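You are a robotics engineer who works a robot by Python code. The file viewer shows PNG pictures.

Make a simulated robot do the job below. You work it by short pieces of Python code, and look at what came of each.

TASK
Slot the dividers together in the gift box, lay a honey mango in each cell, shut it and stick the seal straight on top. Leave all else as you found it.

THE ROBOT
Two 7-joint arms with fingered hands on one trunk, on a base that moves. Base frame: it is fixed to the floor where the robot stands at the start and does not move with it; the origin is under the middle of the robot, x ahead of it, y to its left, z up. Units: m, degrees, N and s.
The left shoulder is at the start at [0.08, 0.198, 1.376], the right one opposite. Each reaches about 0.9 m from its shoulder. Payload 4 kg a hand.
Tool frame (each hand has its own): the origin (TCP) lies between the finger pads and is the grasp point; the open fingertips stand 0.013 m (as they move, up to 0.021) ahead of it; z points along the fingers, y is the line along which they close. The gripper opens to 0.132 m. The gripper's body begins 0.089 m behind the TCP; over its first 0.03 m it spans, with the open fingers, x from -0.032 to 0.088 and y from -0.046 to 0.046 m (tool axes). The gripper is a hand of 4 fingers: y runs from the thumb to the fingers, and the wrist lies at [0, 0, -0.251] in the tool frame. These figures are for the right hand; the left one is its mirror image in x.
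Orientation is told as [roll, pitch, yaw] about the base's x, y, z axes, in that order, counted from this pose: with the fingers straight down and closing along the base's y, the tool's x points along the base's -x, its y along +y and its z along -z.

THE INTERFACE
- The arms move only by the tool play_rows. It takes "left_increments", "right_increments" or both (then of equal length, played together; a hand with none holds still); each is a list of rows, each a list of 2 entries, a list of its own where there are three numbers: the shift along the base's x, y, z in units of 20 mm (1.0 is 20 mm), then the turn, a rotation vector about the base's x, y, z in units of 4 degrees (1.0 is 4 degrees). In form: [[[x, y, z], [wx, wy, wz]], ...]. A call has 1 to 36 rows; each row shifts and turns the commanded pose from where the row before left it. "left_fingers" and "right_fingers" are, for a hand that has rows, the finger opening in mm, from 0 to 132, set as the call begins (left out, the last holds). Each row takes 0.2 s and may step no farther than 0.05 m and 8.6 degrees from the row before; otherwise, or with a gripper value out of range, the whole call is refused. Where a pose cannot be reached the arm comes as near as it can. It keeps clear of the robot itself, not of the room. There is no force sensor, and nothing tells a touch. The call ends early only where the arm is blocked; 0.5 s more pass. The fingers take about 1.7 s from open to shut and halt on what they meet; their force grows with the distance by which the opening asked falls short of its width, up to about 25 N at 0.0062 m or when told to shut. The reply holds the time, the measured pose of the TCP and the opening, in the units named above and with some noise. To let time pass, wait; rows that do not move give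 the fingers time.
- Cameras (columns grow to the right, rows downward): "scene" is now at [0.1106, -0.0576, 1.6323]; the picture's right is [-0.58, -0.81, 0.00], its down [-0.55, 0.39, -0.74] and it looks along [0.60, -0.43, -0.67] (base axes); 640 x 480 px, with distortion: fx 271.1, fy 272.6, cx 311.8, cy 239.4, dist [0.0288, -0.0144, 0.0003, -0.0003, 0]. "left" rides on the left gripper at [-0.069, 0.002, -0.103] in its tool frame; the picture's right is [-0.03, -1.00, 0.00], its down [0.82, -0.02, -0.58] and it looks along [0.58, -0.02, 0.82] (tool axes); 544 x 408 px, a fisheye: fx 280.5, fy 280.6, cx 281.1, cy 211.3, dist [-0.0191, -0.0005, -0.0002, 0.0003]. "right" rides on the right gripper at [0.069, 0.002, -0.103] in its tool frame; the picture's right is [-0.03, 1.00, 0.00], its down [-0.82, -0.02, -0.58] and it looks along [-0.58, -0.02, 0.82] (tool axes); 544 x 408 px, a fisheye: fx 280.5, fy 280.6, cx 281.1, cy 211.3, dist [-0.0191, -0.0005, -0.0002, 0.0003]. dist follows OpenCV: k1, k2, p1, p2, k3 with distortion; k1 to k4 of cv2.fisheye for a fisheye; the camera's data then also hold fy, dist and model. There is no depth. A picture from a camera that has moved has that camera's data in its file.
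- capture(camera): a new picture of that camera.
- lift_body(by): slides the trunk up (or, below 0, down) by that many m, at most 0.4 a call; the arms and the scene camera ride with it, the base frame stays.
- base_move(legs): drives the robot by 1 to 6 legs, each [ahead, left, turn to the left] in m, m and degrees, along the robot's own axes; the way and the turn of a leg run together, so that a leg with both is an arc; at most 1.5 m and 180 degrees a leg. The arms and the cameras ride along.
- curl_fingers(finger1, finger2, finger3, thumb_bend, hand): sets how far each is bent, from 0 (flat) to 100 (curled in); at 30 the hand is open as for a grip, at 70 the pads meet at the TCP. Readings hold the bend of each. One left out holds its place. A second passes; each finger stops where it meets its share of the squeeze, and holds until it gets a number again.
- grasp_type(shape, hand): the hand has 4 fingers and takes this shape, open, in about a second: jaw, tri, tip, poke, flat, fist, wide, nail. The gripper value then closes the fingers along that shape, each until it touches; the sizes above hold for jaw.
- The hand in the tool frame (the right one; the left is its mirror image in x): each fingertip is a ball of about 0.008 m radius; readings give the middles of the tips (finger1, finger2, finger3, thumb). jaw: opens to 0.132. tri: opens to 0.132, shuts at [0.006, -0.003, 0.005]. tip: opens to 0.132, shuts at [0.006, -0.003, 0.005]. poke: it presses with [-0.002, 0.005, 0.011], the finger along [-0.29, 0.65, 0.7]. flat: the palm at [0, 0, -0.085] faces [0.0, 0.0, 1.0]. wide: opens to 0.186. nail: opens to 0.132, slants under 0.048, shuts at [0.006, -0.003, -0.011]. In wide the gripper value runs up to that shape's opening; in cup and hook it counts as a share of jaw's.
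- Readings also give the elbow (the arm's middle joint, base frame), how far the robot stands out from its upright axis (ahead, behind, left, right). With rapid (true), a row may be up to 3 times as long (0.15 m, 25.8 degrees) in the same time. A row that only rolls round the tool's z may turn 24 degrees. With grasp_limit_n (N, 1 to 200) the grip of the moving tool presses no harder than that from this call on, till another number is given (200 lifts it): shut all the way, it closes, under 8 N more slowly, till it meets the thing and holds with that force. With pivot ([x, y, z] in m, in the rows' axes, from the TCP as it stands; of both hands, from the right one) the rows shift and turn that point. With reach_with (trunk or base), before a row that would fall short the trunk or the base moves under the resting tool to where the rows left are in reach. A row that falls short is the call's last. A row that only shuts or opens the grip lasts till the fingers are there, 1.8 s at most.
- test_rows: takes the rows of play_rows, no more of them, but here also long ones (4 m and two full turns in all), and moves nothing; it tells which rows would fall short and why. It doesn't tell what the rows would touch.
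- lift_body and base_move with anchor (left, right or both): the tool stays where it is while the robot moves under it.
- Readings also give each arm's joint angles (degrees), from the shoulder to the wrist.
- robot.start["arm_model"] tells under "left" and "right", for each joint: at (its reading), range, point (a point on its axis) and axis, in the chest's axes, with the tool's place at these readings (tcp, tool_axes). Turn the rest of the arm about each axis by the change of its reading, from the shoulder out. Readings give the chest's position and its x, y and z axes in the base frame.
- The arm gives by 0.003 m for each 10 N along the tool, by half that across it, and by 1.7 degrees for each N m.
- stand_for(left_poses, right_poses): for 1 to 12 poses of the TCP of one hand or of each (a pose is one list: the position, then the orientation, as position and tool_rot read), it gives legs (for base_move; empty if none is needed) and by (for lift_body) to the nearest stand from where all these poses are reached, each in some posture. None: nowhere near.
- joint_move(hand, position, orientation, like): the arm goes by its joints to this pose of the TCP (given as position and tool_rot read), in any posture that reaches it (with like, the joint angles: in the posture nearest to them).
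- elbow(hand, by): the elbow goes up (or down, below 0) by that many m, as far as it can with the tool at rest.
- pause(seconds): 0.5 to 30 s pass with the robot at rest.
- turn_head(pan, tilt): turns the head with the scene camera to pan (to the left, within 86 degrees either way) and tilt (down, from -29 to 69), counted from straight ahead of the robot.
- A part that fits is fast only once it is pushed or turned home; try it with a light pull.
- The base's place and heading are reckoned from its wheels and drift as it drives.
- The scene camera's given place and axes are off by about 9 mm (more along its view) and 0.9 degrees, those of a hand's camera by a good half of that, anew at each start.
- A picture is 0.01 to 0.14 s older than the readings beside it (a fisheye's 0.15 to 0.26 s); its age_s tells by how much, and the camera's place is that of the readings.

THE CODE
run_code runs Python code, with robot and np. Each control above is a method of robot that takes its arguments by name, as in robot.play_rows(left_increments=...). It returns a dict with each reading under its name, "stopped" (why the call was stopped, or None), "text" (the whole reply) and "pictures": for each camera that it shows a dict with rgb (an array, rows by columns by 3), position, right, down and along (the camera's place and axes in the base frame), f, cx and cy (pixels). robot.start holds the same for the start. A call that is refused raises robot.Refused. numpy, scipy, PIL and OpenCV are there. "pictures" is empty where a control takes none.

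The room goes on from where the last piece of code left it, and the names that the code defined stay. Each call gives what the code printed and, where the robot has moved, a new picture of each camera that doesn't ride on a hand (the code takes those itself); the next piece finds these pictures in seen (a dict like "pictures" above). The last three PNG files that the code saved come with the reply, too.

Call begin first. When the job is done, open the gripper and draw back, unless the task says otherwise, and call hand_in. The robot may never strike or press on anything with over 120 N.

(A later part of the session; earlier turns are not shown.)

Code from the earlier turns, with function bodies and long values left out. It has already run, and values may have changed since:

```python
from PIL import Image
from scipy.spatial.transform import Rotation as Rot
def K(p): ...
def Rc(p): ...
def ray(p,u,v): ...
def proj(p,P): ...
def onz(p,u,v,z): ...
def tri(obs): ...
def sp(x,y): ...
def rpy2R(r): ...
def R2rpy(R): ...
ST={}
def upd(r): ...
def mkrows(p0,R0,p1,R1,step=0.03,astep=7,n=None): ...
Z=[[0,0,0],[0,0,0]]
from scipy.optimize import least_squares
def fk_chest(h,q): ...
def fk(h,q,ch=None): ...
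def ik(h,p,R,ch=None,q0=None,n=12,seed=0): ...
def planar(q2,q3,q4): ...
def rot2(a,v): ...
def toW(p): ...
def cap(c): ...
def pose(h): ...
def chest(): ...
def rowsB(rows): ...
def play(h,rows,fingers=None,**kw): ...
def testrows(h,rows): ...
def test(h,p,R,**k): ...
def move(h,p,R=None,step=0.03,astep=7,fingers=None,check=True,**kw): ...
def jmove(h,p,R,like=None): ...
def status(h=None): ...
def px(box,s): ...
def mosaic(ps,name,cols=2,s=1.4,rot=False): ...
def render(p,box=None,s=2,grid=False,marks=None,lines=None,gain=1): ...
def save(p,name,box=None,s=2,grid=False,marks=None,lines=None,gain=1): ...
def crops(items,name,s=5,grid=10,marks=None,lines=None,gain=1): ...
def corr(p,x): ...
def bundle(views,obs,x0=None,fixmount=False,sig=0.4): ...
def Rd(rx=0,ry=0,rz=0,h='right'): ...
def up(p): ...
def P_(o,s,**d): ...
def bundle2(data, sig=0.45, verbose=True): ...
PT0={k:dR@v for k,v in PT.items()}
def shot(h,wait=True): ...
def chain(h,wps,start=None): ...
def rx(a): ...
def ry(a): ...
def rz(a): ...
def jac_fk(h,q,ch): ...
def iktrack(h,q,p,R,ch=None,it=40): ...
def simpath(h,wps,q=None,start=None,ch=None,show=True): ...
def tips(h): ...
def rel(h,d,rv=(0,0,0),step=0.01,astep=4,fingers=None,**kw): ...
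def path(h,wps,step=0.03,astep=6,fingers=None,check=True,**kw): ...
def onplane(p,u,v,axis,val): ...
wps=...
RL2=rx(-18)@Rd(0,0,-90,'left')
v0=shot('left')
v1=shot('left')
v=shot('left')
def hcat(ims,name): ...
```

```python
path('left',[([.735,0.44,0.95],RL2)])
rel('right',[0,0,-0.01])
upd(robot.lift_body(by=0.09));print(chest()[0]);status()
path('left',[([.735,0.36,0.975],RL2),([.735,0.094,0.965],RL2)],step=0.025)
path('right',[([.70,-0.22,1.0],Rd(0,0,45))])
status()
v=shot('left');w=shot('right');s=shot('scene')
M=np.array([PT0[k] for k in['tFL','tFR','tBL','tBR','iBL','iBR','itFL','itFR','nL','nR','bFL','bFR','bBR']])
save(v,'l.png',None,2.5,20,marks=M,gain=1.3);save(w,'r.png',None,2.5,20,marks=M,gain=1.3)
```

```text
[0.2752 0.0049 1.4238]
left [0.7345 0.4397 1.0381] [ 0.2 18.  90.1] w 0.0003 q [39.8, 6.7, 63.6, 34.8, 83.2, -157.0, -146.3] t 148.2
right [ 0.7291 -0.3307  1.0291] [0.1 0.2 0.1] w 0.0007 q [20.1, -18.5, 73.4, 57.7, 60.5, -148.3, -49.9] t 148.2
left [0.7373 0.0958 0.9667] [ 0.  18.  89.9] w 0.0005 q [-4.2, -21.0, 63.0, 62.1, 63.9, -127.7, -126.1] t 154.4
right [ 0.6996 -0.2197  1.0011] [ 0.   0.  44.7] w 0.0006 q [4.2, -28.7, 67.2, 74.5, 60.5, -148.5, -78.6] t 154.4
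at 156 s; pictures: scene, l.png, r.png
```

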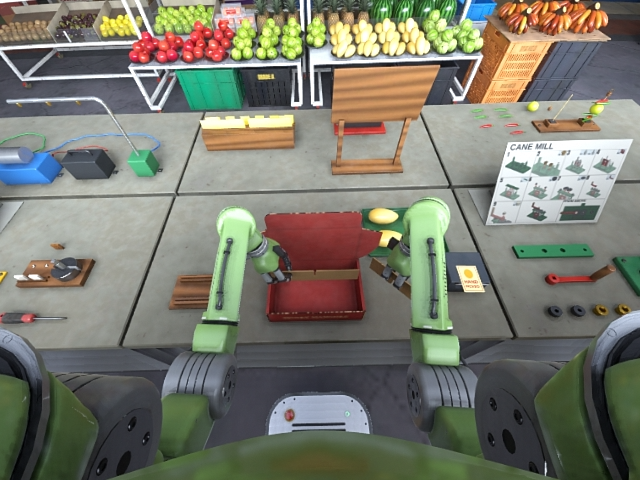

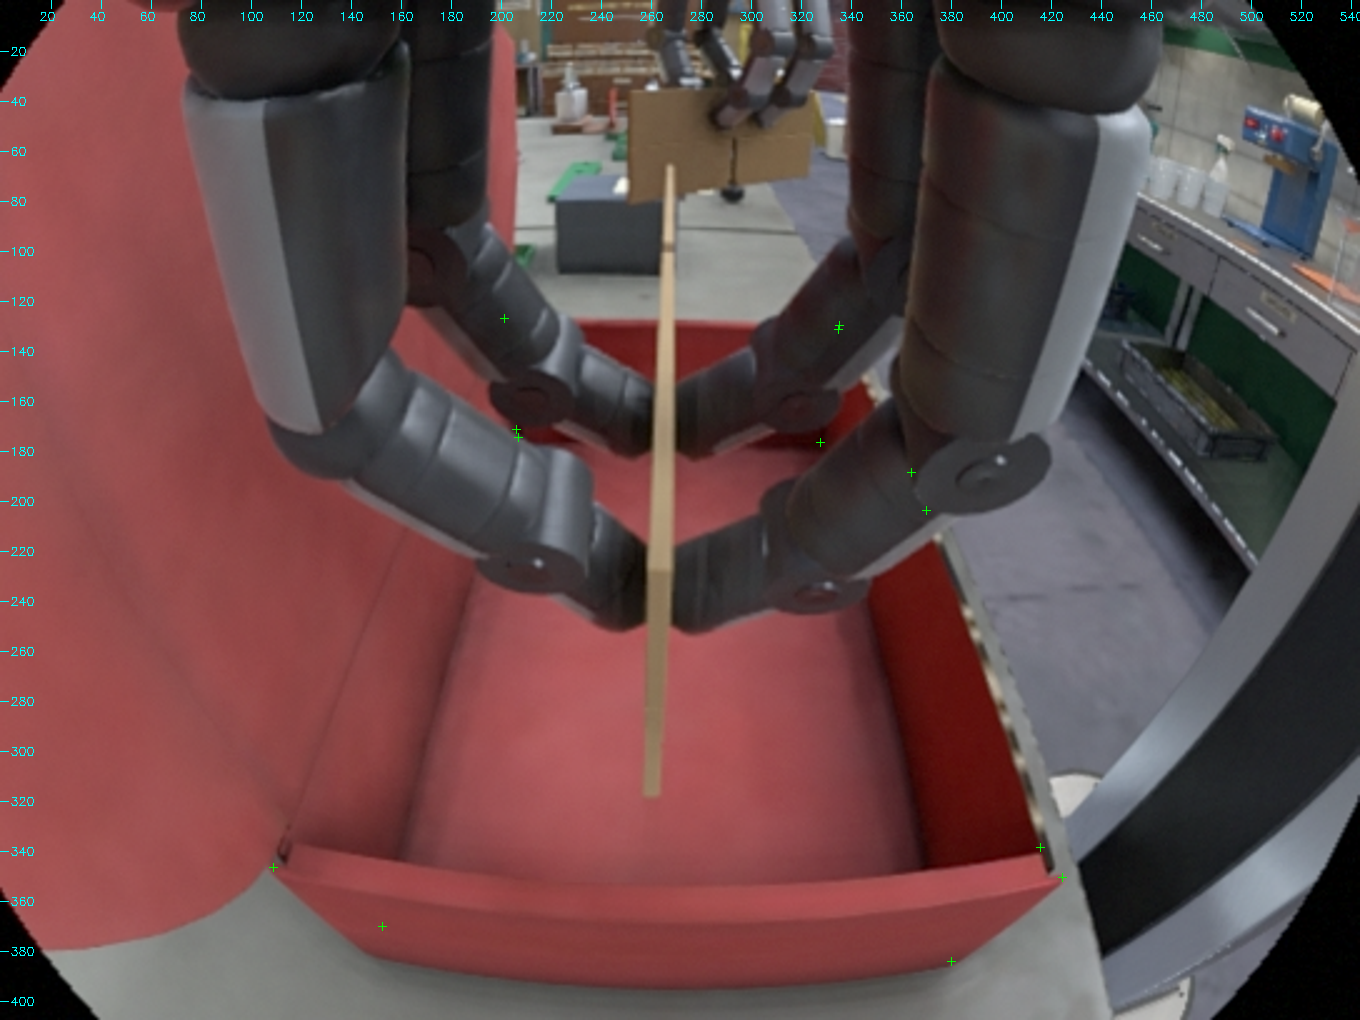

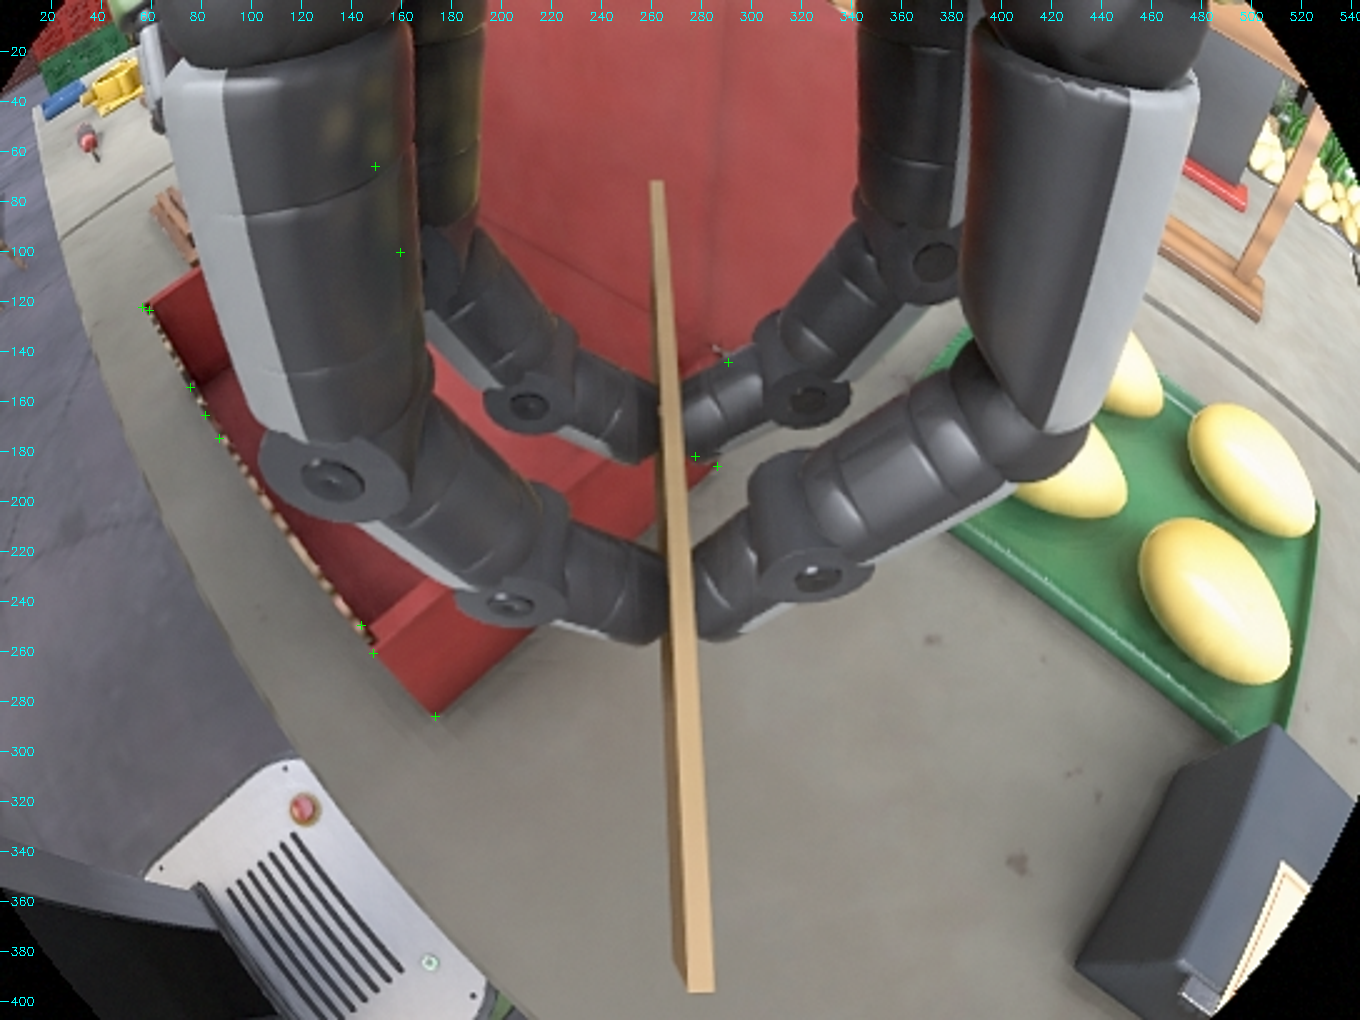

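```python
def fitpose(obs,T0,prior=(0.004,2.0),sig=0.5):
    # obs: list of (view, model_point, (u,v)); T0=(p,R)
    p0,R0=T0
    def f(x):
        R=Rot.from_rotvec(x[3:]).as_matrix()@R0;p=p0+x[:3]
        r=[(proj(v,R@np.array(m)+p)[0]-uv)/sig for v,m,uv in obs]
        return np.r_[np.ravel(r),x[:3]/prior[0],x[3:]/np.radians(prior[1])]
    s=least_squares(f,np.zeros(6),loss='soft_l1',x_scale=[.001]*3+[.01]*3)
    sd=np.sqrt(np.diag(np.linalg.inv(s.jac.T@s.jac)))
    R=Rot.from_rotvec(s.x[3:]).as_matrix()@R0
    print('fit p',p0+s.x[:3],'rot',Rot.from_matrix(R).as_rotvec(degrees=True).round(2),'res',(s.fun[:-6]*sig).round(1),'sd',sd[:3],np.degrees(sd[3:]).round(2))
    return p0+s.x[:3],R
H=0.059
# long divider frame: origin at top centre
longobs=[((0,0.13,0),(263.3,227.3)),((0,0.13,-H),(260.4,318)),((0,-0.13,0),(267.7,65))]
p,R=pose('left')
TL=fitpose([(v,m,uv) for m,uv in longobs],(p+[0,-0.091,0.011],np.eye(3)))
save(s,'s.png',(250,240,390,330),8,10,lines=[[TL[1]@np.array(m)+TL[0] for m in[(0,.13,0),(0,-.13,0),(0,-.13,-H),(0,.13,-H),(0,.13,0)]]],marks=M)
save(v,'l.png',(90,300,440,408),4,10,marks=M,gain=1.3)
```

```text
fit p [0.7354 0.0051 0.979 ] rot [-0.38 -0.43 -0.23] res [-0.  0.  0. -0. -0.  0.] sd [0.0003 0.0005 0.0005] [0.13 0.27 0.13]
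at 156 s; pictures: s.png, l.png
```

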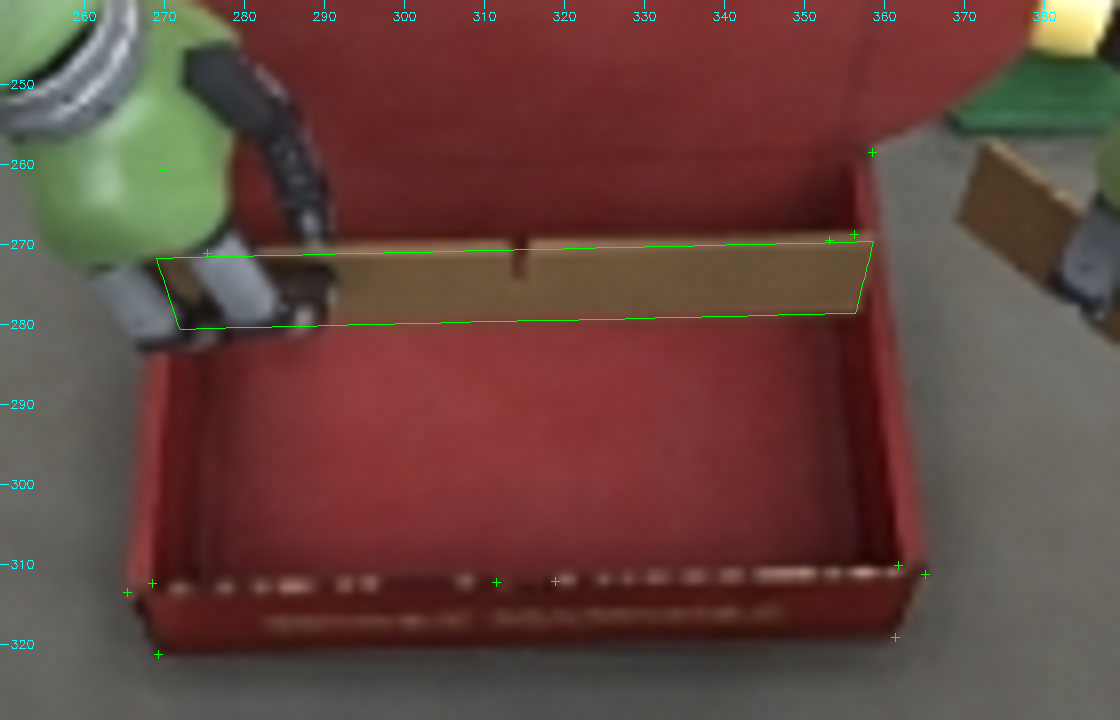

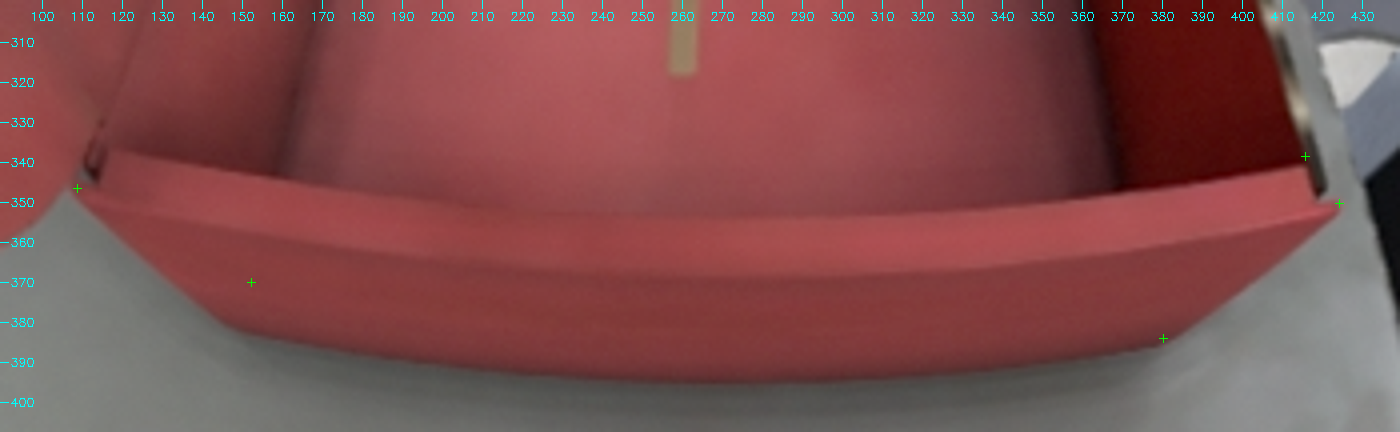

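```python
rel('left',[-0.0005,-0.0005,-0.06],rv=[0.35,0.3,0.2],step=0.012)
rel('left',[0,0,-0.028],step=0.006)
v=shot('left');s=shot('scene');status('left')
p,R=pose('left')
TL=fitpose([(v,m,uv) for m,uv in longobs],(p+[0,-0.091,0.011],np.eye(3)))
save(v,'l.png',None,2.5,20,marks=M,gain=1.4)
save(s,'s.png',(250,240,390,330),8,10,lines=[[TL[1]@np.array(m)+TL[0] for m in[(0,.13,0),(0,-.13,0),(0,-.13,-H),(0,.13,-H),(0,.13,0)]]],marks=M)
```

```text
left [0.7363 0.0934 0.8803] [ 0.1 17.5 90. ] w 0.0005 q [-4.8, -15.4, 48.5, 59.8, 53.6, -111.2, -138.4] t 159.0
fit p [0.735  0.0022 0.8924] rot [ 0.09 -0.3  -0.13] res [-0.  0.  0. -0. -0.  0.] sd [0.0003 0.0005 0.0005] [0.13 0.27 0.13]
at 160 s; pictures: scene, l.png, s.png
```

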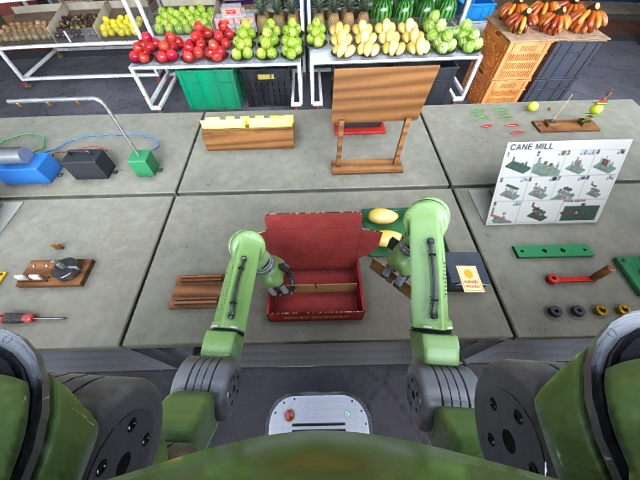

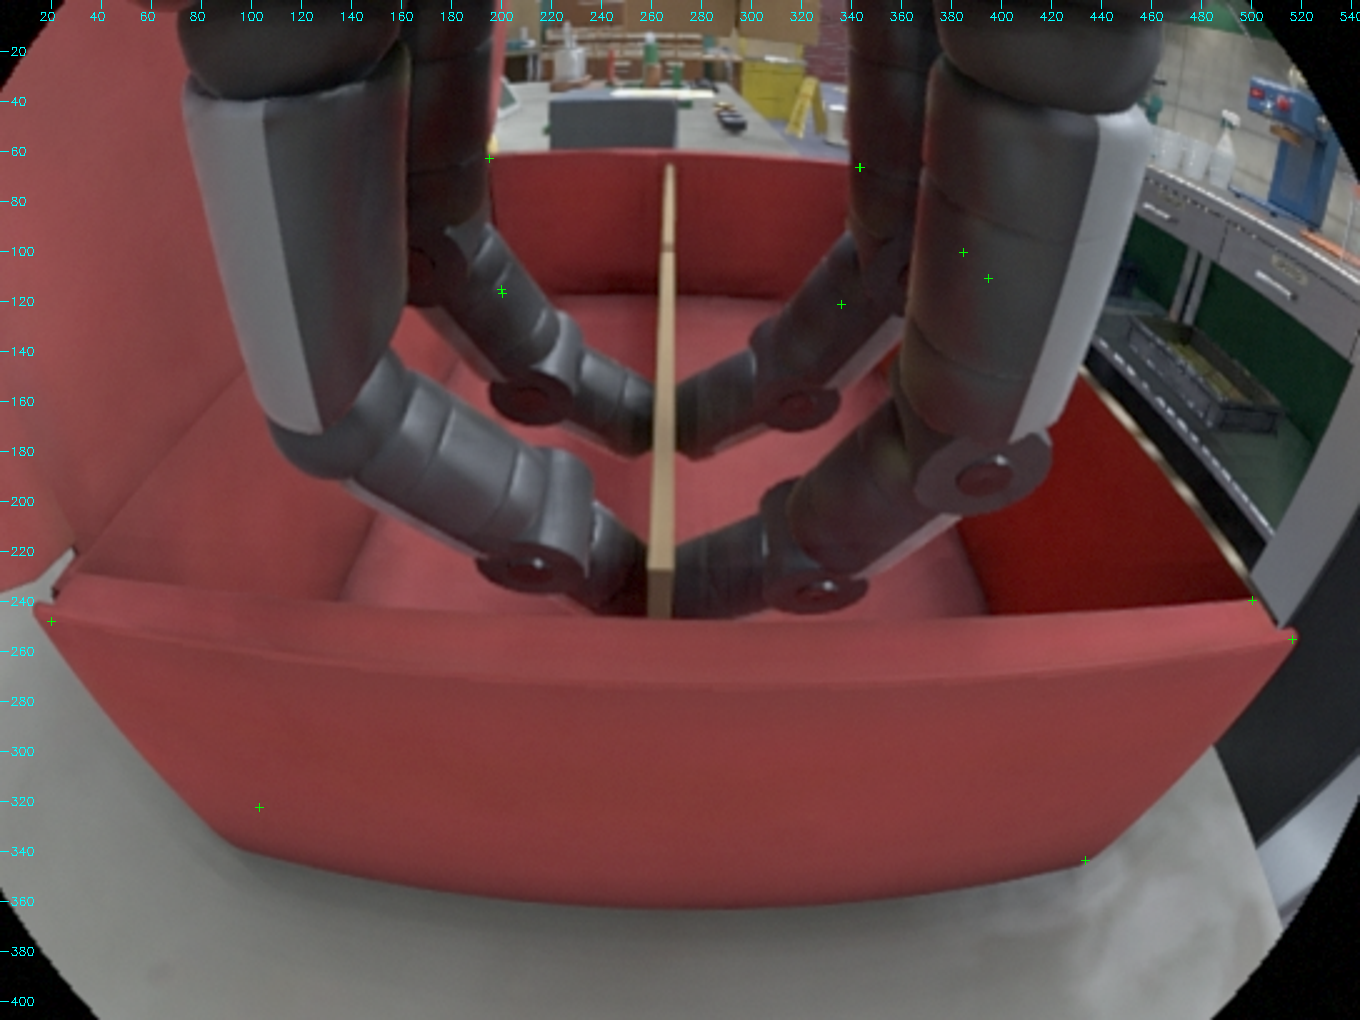

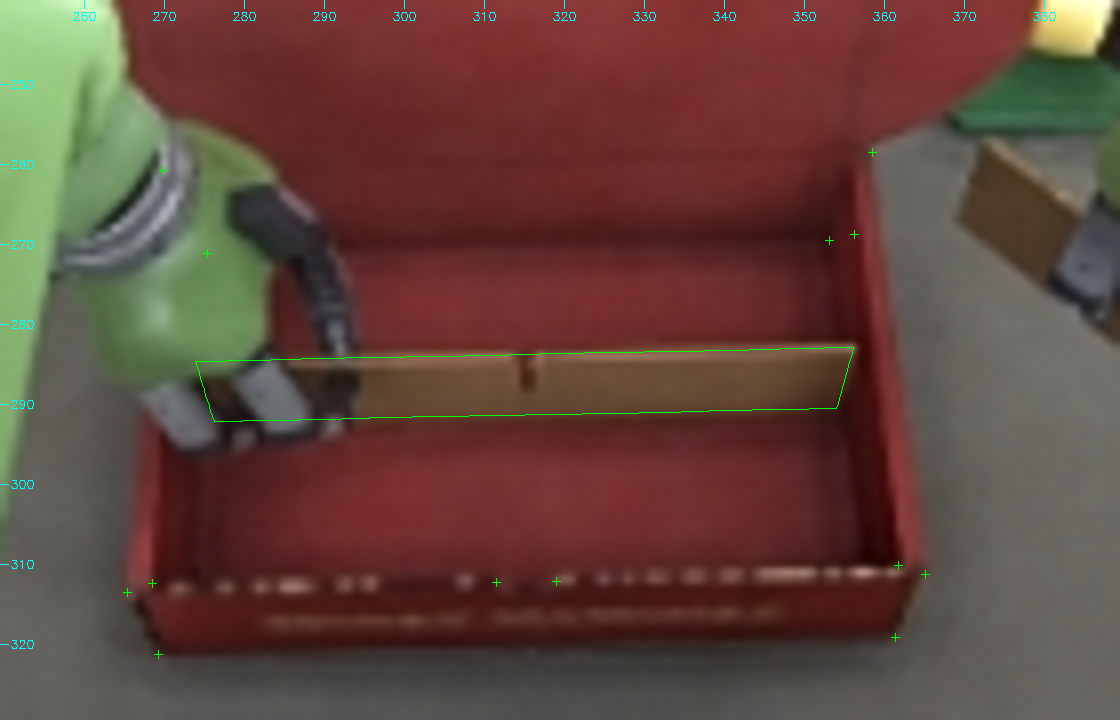

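```python
print(onz(v,263,247.5,0.894),onz(v,263,273,0.894),onz(v,263,363,0.821),onz(v,250,117.5,0.824))
rel('left',[0,0.0015,-0.0085],step=0.003)
path('right',[([.72,-0.12,0.99],Rd()),([.733,-0.03,0.965],Rd())],step=0.02)
v=shot('left');w=shot('right');s=shot('scene');status()
p,R=pose('left')
TL=fitpose([(v,m,uv) for m,uv in longobs],(p+[0,-0.091,0.011],np.eye(3)))
def outline(T,L,ax):
    e=np.eye(3)[ax];zz=np.array([0,0,-H]);return [T[1]@m+T[0] for m in[e*L,-e*L,-e*L+zz,e*L+zz,e*L]]
save(v,'l.png',(170,0,370,260),5,10,gain=1.4)
save(w,'r.png',None,2.5,20,lines=[outline(TL,.13,1)],gain=1.4)
```

```text
[0.7352 0.1418 0.894 ] [0.735  0.1507 0.894 ] [0.7338 0.1509 0.821 ] [ 0.7551 -0.1325  0.824 ]
left [0.7366 0.095  0.8702] [ 0.1 17.7 89.9] w 0.0005 q [-4.6, -15.0, 47.5, 59.4, 53.1, -110.1, -139.5] t 164.0
right [ 0.7327 -0.0277  0.9644] [-0.5 -0.4  0.5] w 0.0011 q [-23.8, -15.9, 66.6, 52.7, 46.2, -129.5, -20.3] t 164.0
fit p [0.7355 0.0046 0.8828] rot [-0.05 -0.34 -0.12] res [-0.  0.  0. -0. -0.  0.] sd [0.0003 0.0005 0.0005] [0.13 0.27 0.13]
at 165 s; pictures: scene, l.png, r.png
```

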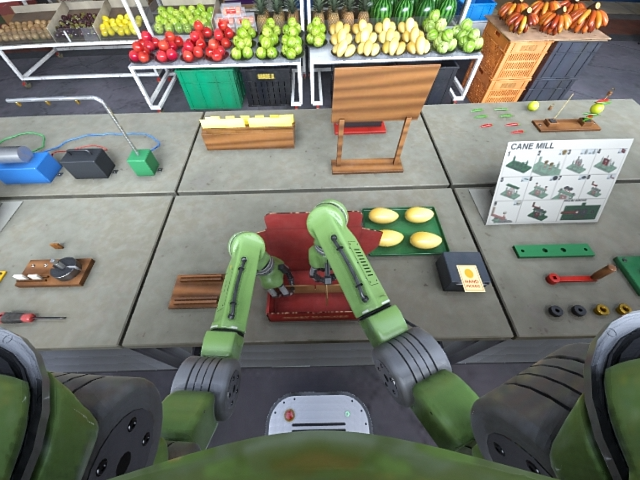

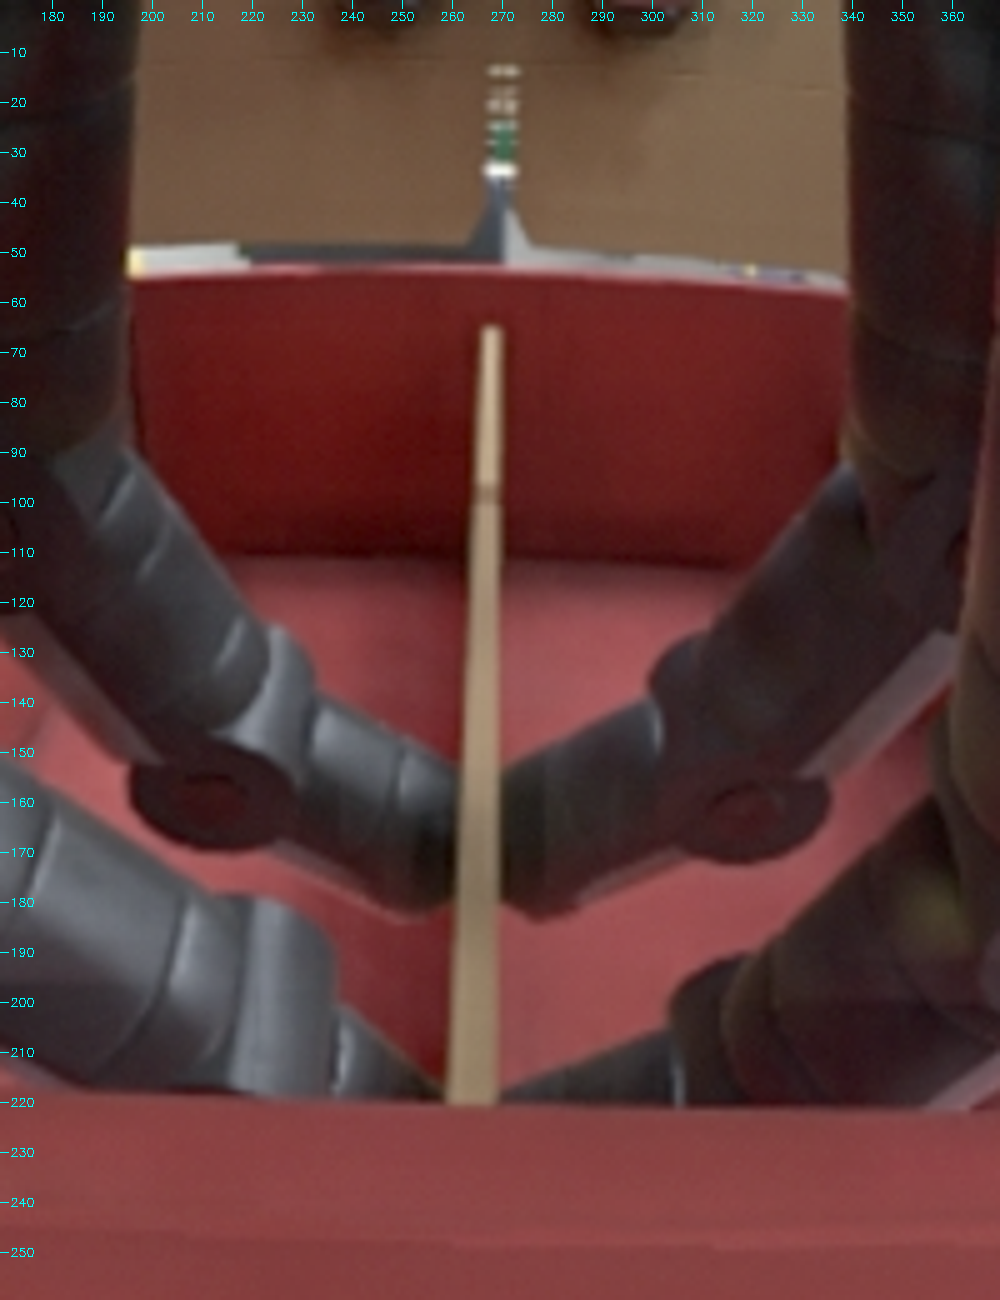

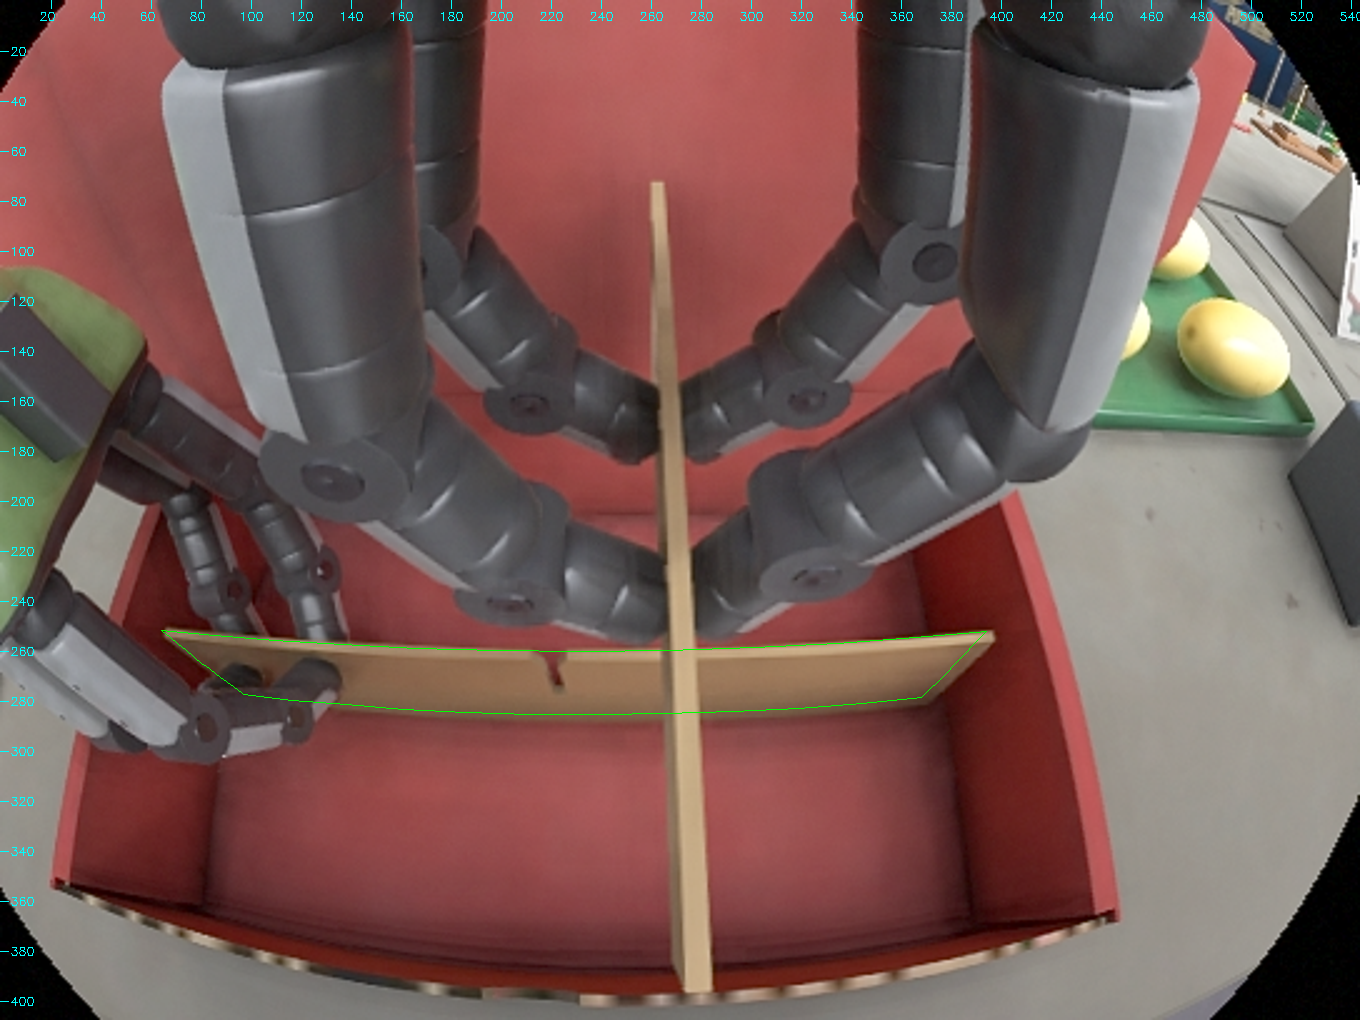

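```python
shortobs=[((0.08,0,0),(262.7,72.5)),((-0.08,0,0),(280.0,396.3))]
p,R=pose('right')
TS=fitpose([(w,m,uv) for m,uv in shortobs]+[(v,(0,0,-H),(270,48.5)),(v,(0,0,-H/2),(270.3,12.5))],(p+[0,0,0.009],np.eye(3)))
print('long slot from right cam',onz(w,221.5,261.5,0.8828),onz(w,66,253,0.8828),onz(w,397,254,0.8828))
save(w,'r.png',(200,230,320,408),6,10,lines=[outline(TS,.08,0)],gain=1.4)
```

```text
fit p [ 0.7323 -0.0299  0.9736] rot [ 0.58 -1.82  0.37] res [-0.   0.2 -0.  -0.1 -0.5 -0.3  1.2  0.1] sd [0.0002 0.0002 0.0003] [1.96 0.38 0.12]
long slot from right cam [0.7343 0.0001 0.8828] [0.7348 0.1321 0.8828] [ 0.7335 -0.1277  0.8828]
at 165 s; pictures: r.png
```

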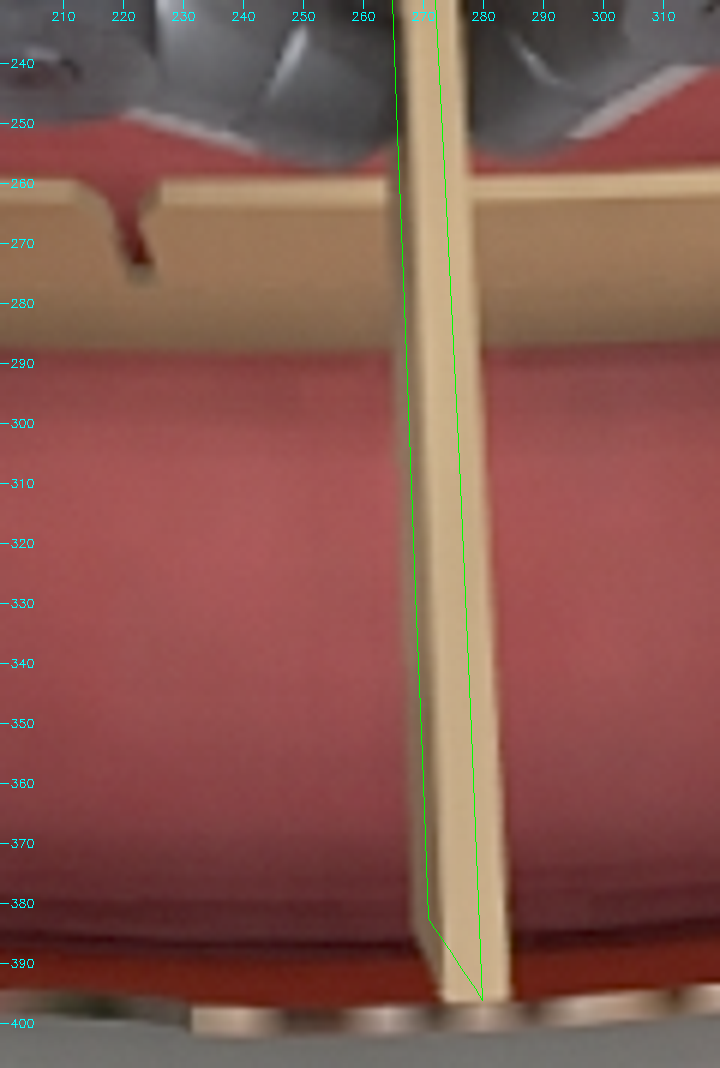

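```python
rel('right',[0.0012,0.0313,-0.008],rv=[0,1.3,-0.4],step=0.008,pivot=[0,0,-0.05])
rel('right',[0,0,-0.018],step=0.005)
v=shot('left');w=shot('right');status()
hcat([render(v,(215,0,325,160),7,10,gain=1.4),render(w,(215,190,325,350),7,10,gain=1.4)],'a.png')
```

```text
left [0.7364 0.0948 0.8703] [ 0.1 17.7 89.9] w 0.0005 q [-4.6, -15.0, 47.5, 59.5, 53.1, -110.1, -139.5] t 168.1
right [0.7357 0.0055 0.9386] [-0.4  1.5 -0.1] w 0.0011 q [-27.2, -9.0, 60.9, 47.0, 43.9, -124.6, -19.3] t 168.1
at 169 s; pictures: scene, a.png
```

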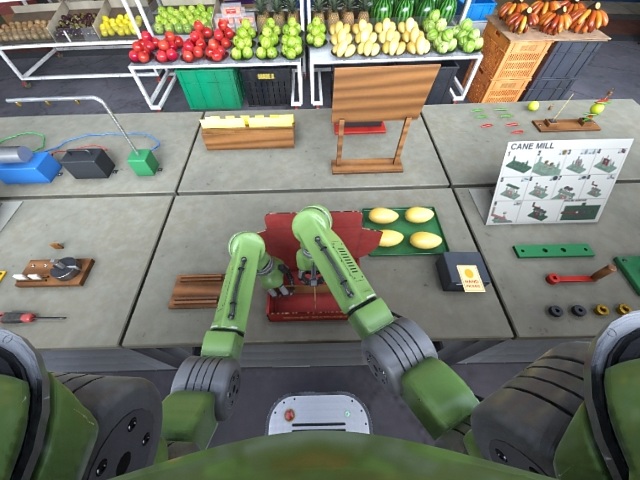

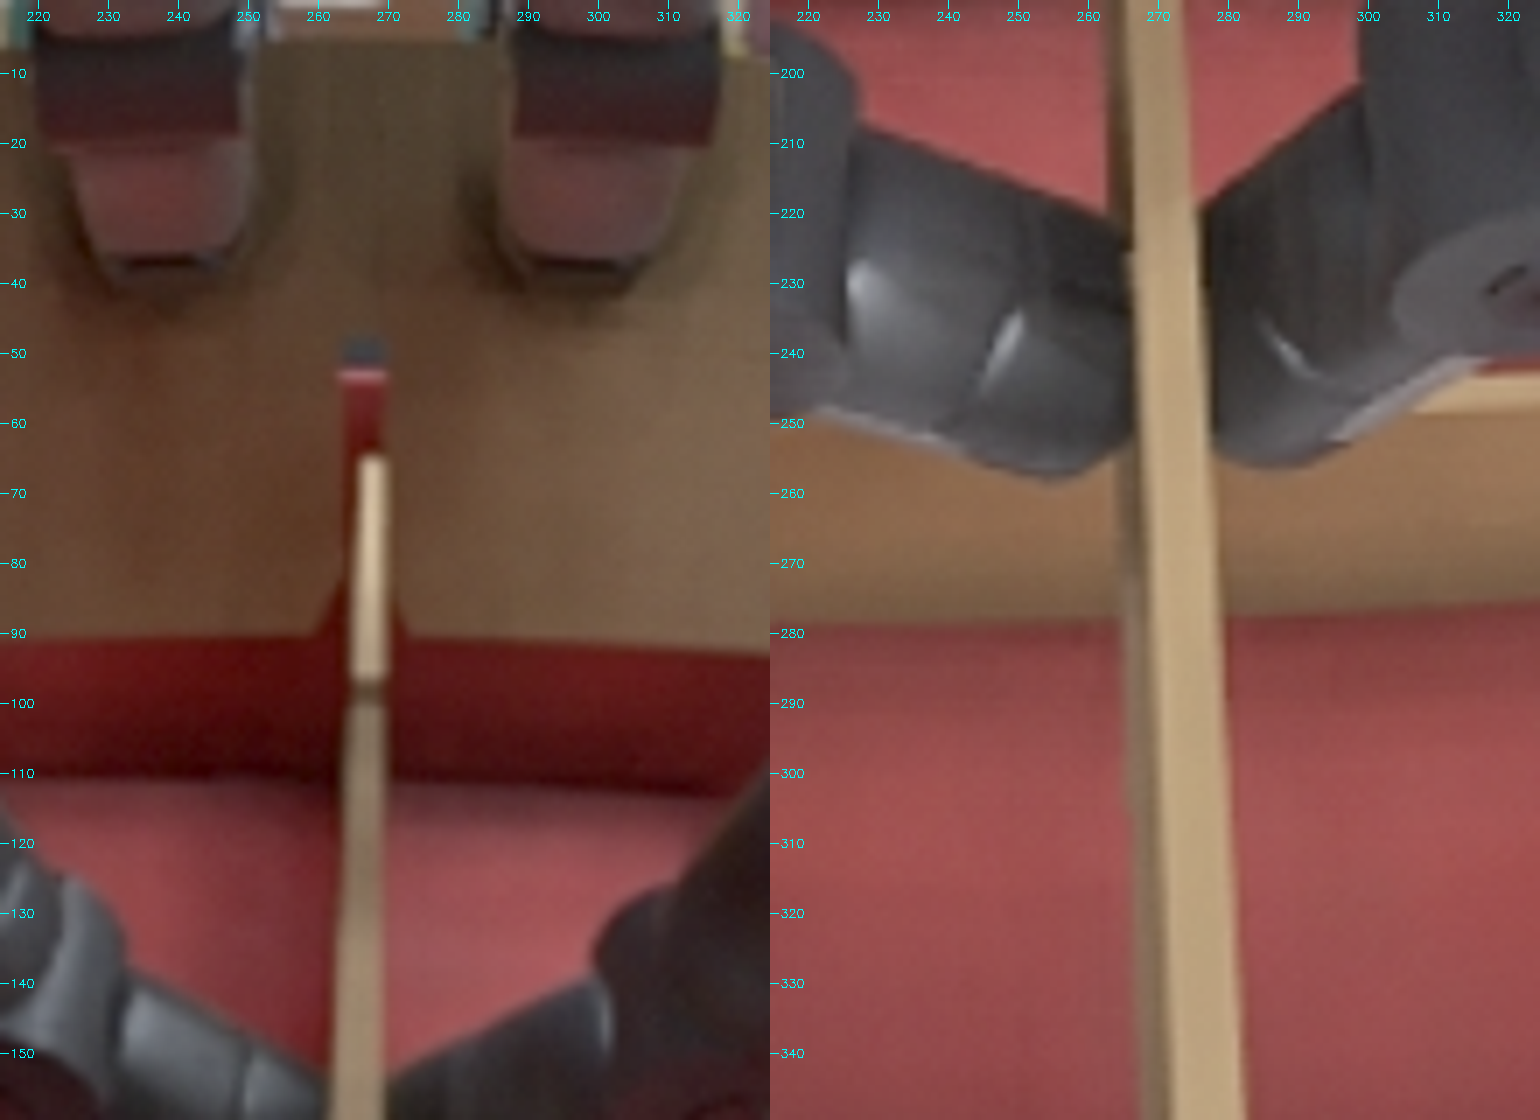

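```python
p,R=pose('right')
TS=fitpose([(w,m,uv) for m,uv in shortobs]+[(v,(0,0,-H),(266.4,90.3)),(v,(0,0,-H/2),(266.6,47.5))],(p+[0,0,0.009],np.eye(3)))
save(w,'r.png',(50,200,480,310),3.5,10,lines=[outline(TL,.13,1)],gain=1.4)
```

```text
fit p [0.7359 0.0044 0.948 ] rot [ 1.67  0.15 -0.13] res [-0.  -0.2 -0.  -0.2  0.1 -0.4  0.6  1.1] sd [0.0003 0.0002 0.0006] [2.27 0.45 0.12]
at 169 s; pictures: r.png
```

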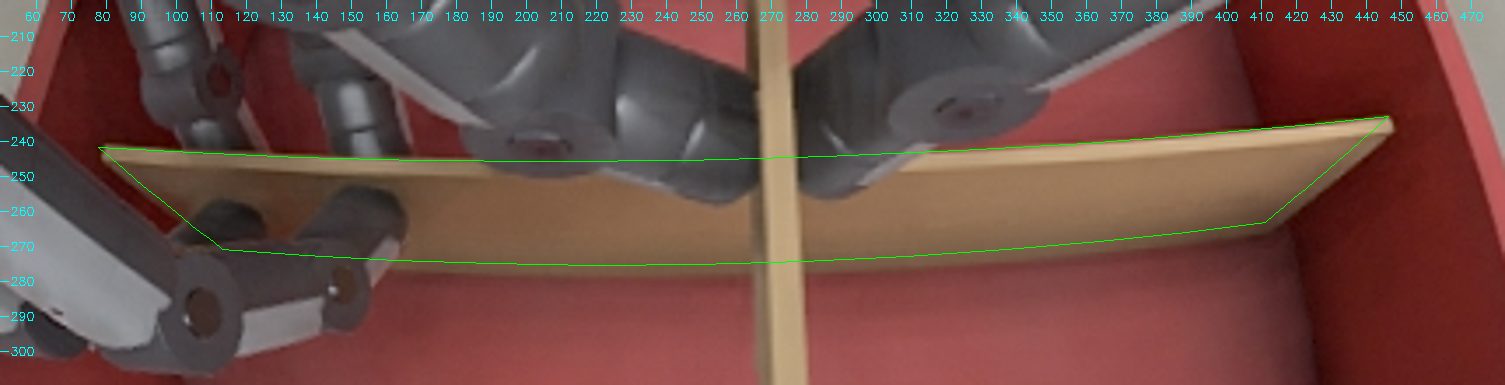

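```python
print(onz(w,79,243.5,.8828),onz(w,447.3,235,.8828))
rel('right',[-0.0003,-0.0007,-0.026],step=0.004)
v1=shot('left');w1=shot('right');status()
rel('right',[0,0,-0.019],step=0.003)
v=shot('left');w=shot('right');status()
hcat([render(v1,(190,20,345,200),5,10,gain=1.4),render(v,(190,20,345,200),5,10,gain=1.4)],'a.png')
save(w,'r.png',None,2.5,20,lines=[outline(TL,.13,1)],gain=1.4)
```

```text
[0.7343 0.1328 0.8828] [ 0.7334 -0.1259  0.8828]
left [0.7364 0.0948 0.8703] [ 0.1 17.7 89.9] w 0.0005 q [-4.6, -15.0, 47.5, 59.5, 53.1, -110.1, -139.5] t 170.8
right [0.7349 0.0025 0.9128] [-0.3  1.4 -0.1] w 0.0011 q [-27.0, -8.0, 56.7, 46.9, 41.0, -119.6, -22.4] t 170.8
left [0.7364 0.0948 0.8703] [ 0.1 17.7 90. ] w 0.0005 q [-4.6, -15.0, 47.5, 59.5, 53.1, -110.1, -139.5] t 173.5
right [0.7355 0.0006 0.8946] [-0.4  1.4 -0.1] w 0.0011 q [-26.9, -6.7, 53.5, 46.3, 38.9, -115.8, -24.6] t 173.5
at 175 s; pictures: scene, a.png, r.png
```

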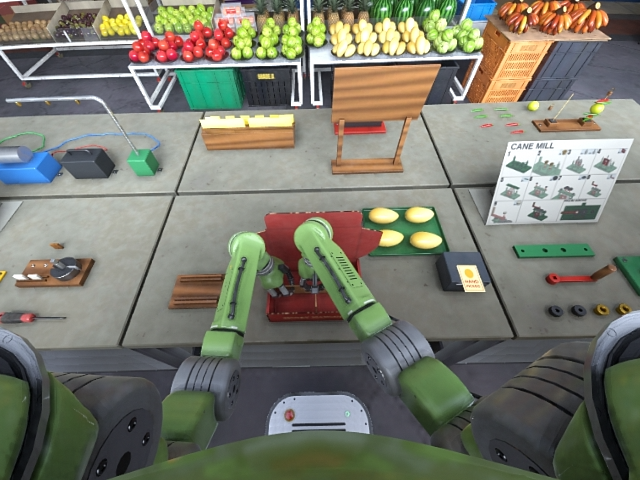

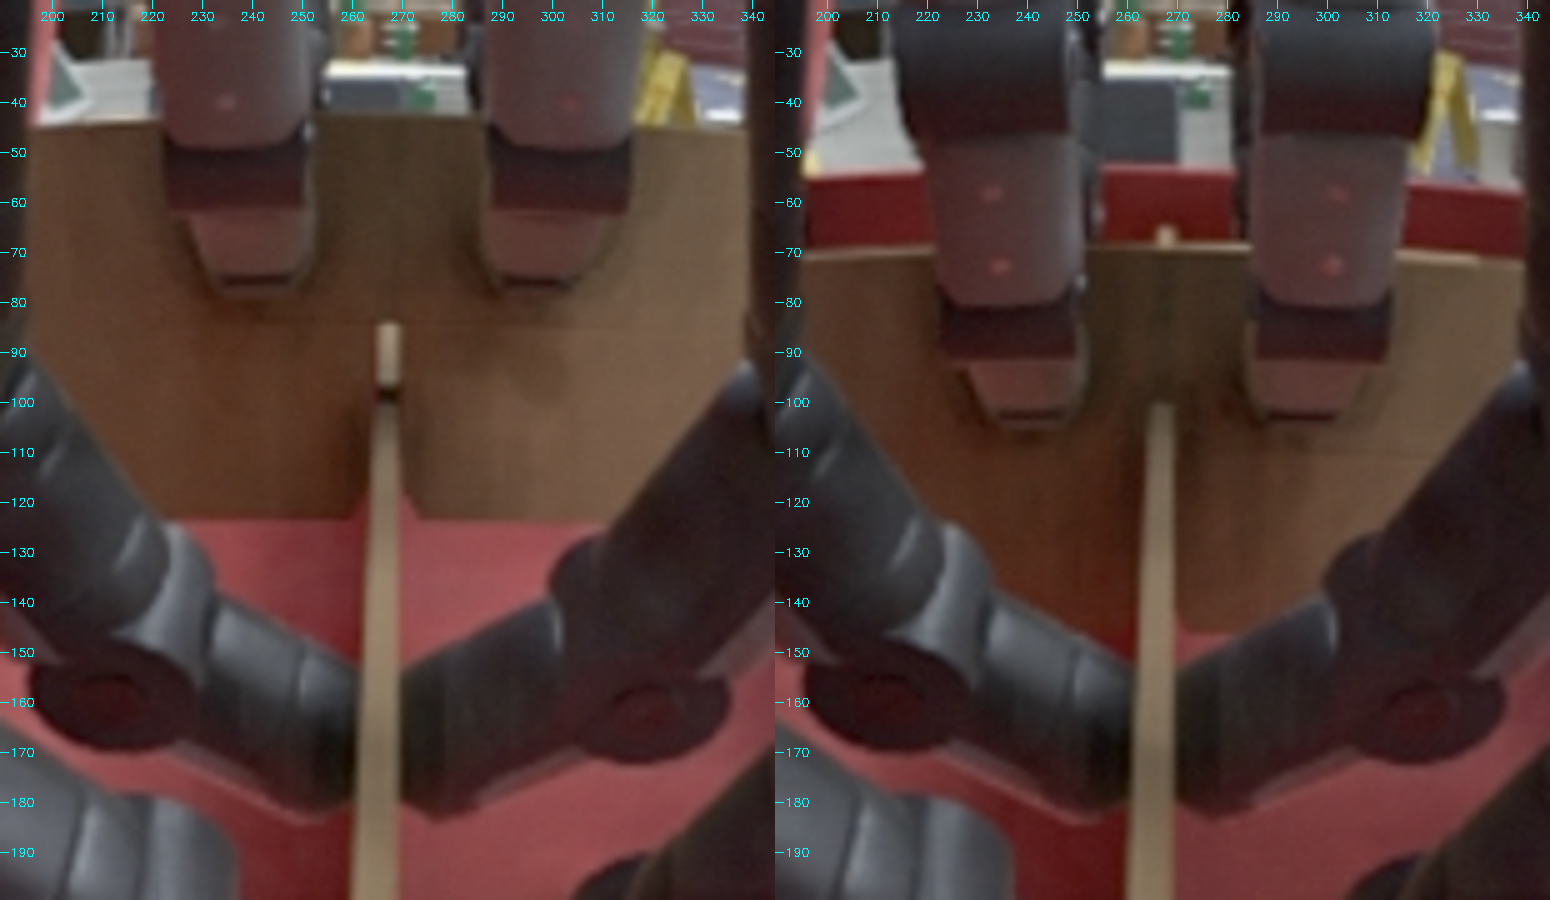

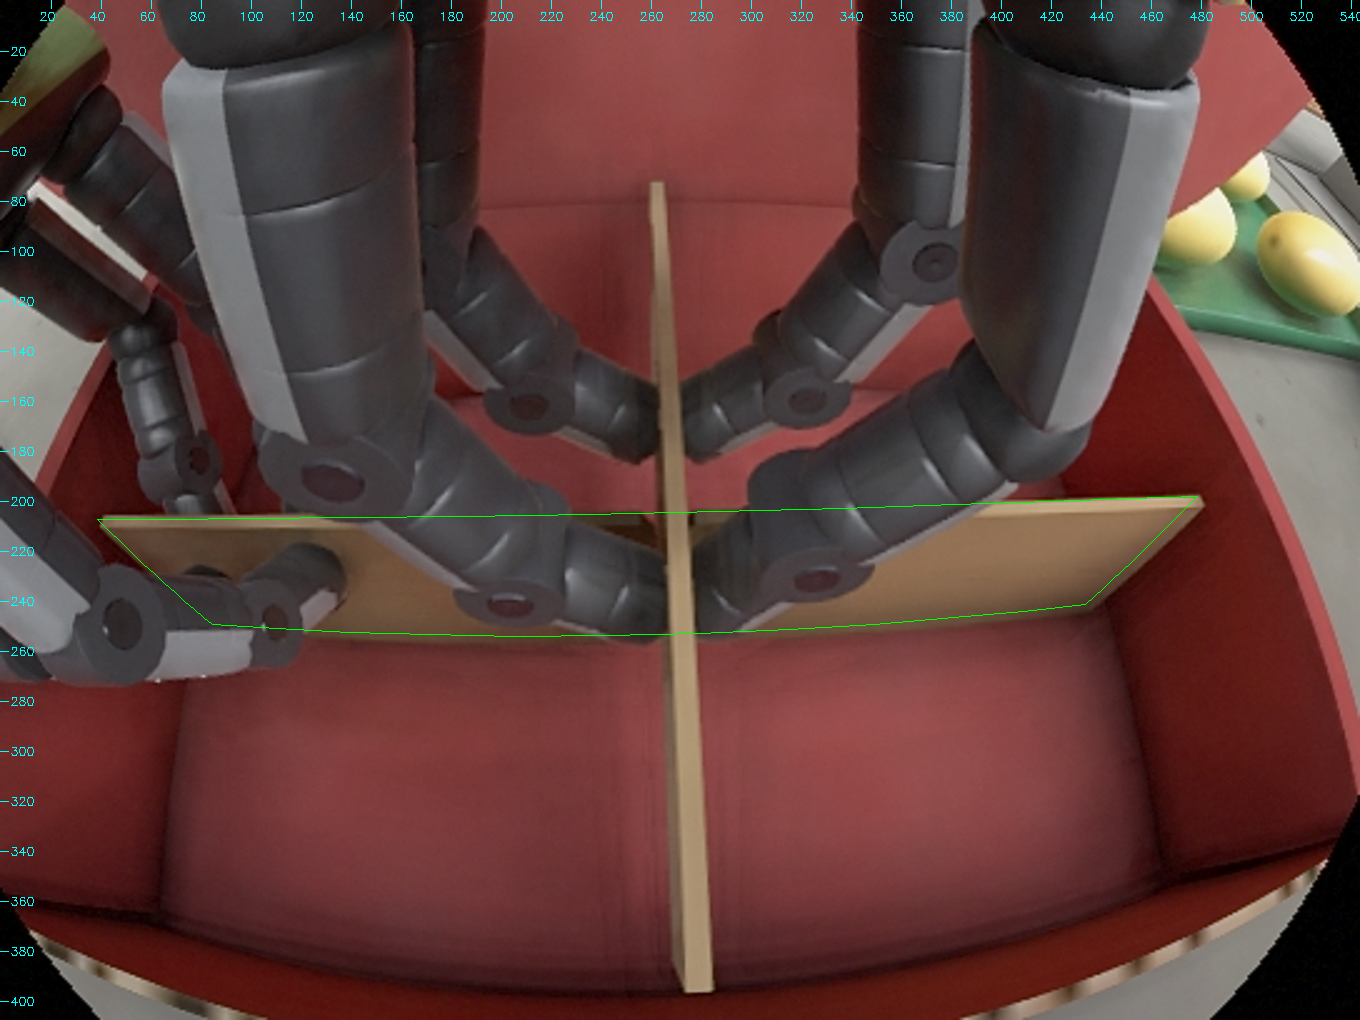

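```python
play('left',[Z],fingers=14);play('left',[Z])
rel('left',[0,0.012,0.04],step=0.01)
rel('right',[0,0.0005,-0.017],step=0.003)
v=shot('left');w=shot('right');status()
p,R=pose('right')
TS=fitpose([(w,m,uv) for m,uv in shortobs],(p+[0,0,0.009],np.eye(3)))
save(v,'l.png',(160,40,380,280),5,10,gain=1.4)
save(w,'r.png',None,2.5,20,lines=[outline(TL,.13,1)],gain=1.4)
```

```text
left [0.735  0.1075 0.91  ] [ 0.1 17.7 89.9] w 0.015 q [-2.8, -18.3, 54.0, 61.6, 57.6, -118.4, -135.1] t 179.5
right [0.7357 0.0027 0.8769] [-0.4  1.4 -0.1] w 0.0011 q [-27.0, -5.4, 50.7, 45.5, 37.1, -112.5, -26.3] t 179.5
fit p [0.7352 0.0032 0.8863] rot [-0.   -0.1  -0.17] res [-0.  0.  0. -0.] sd [0.0006 0.0002 0.0021] [2.   1.7  0.16]
at 181 s; pictures: scene, l.png, r.png
```

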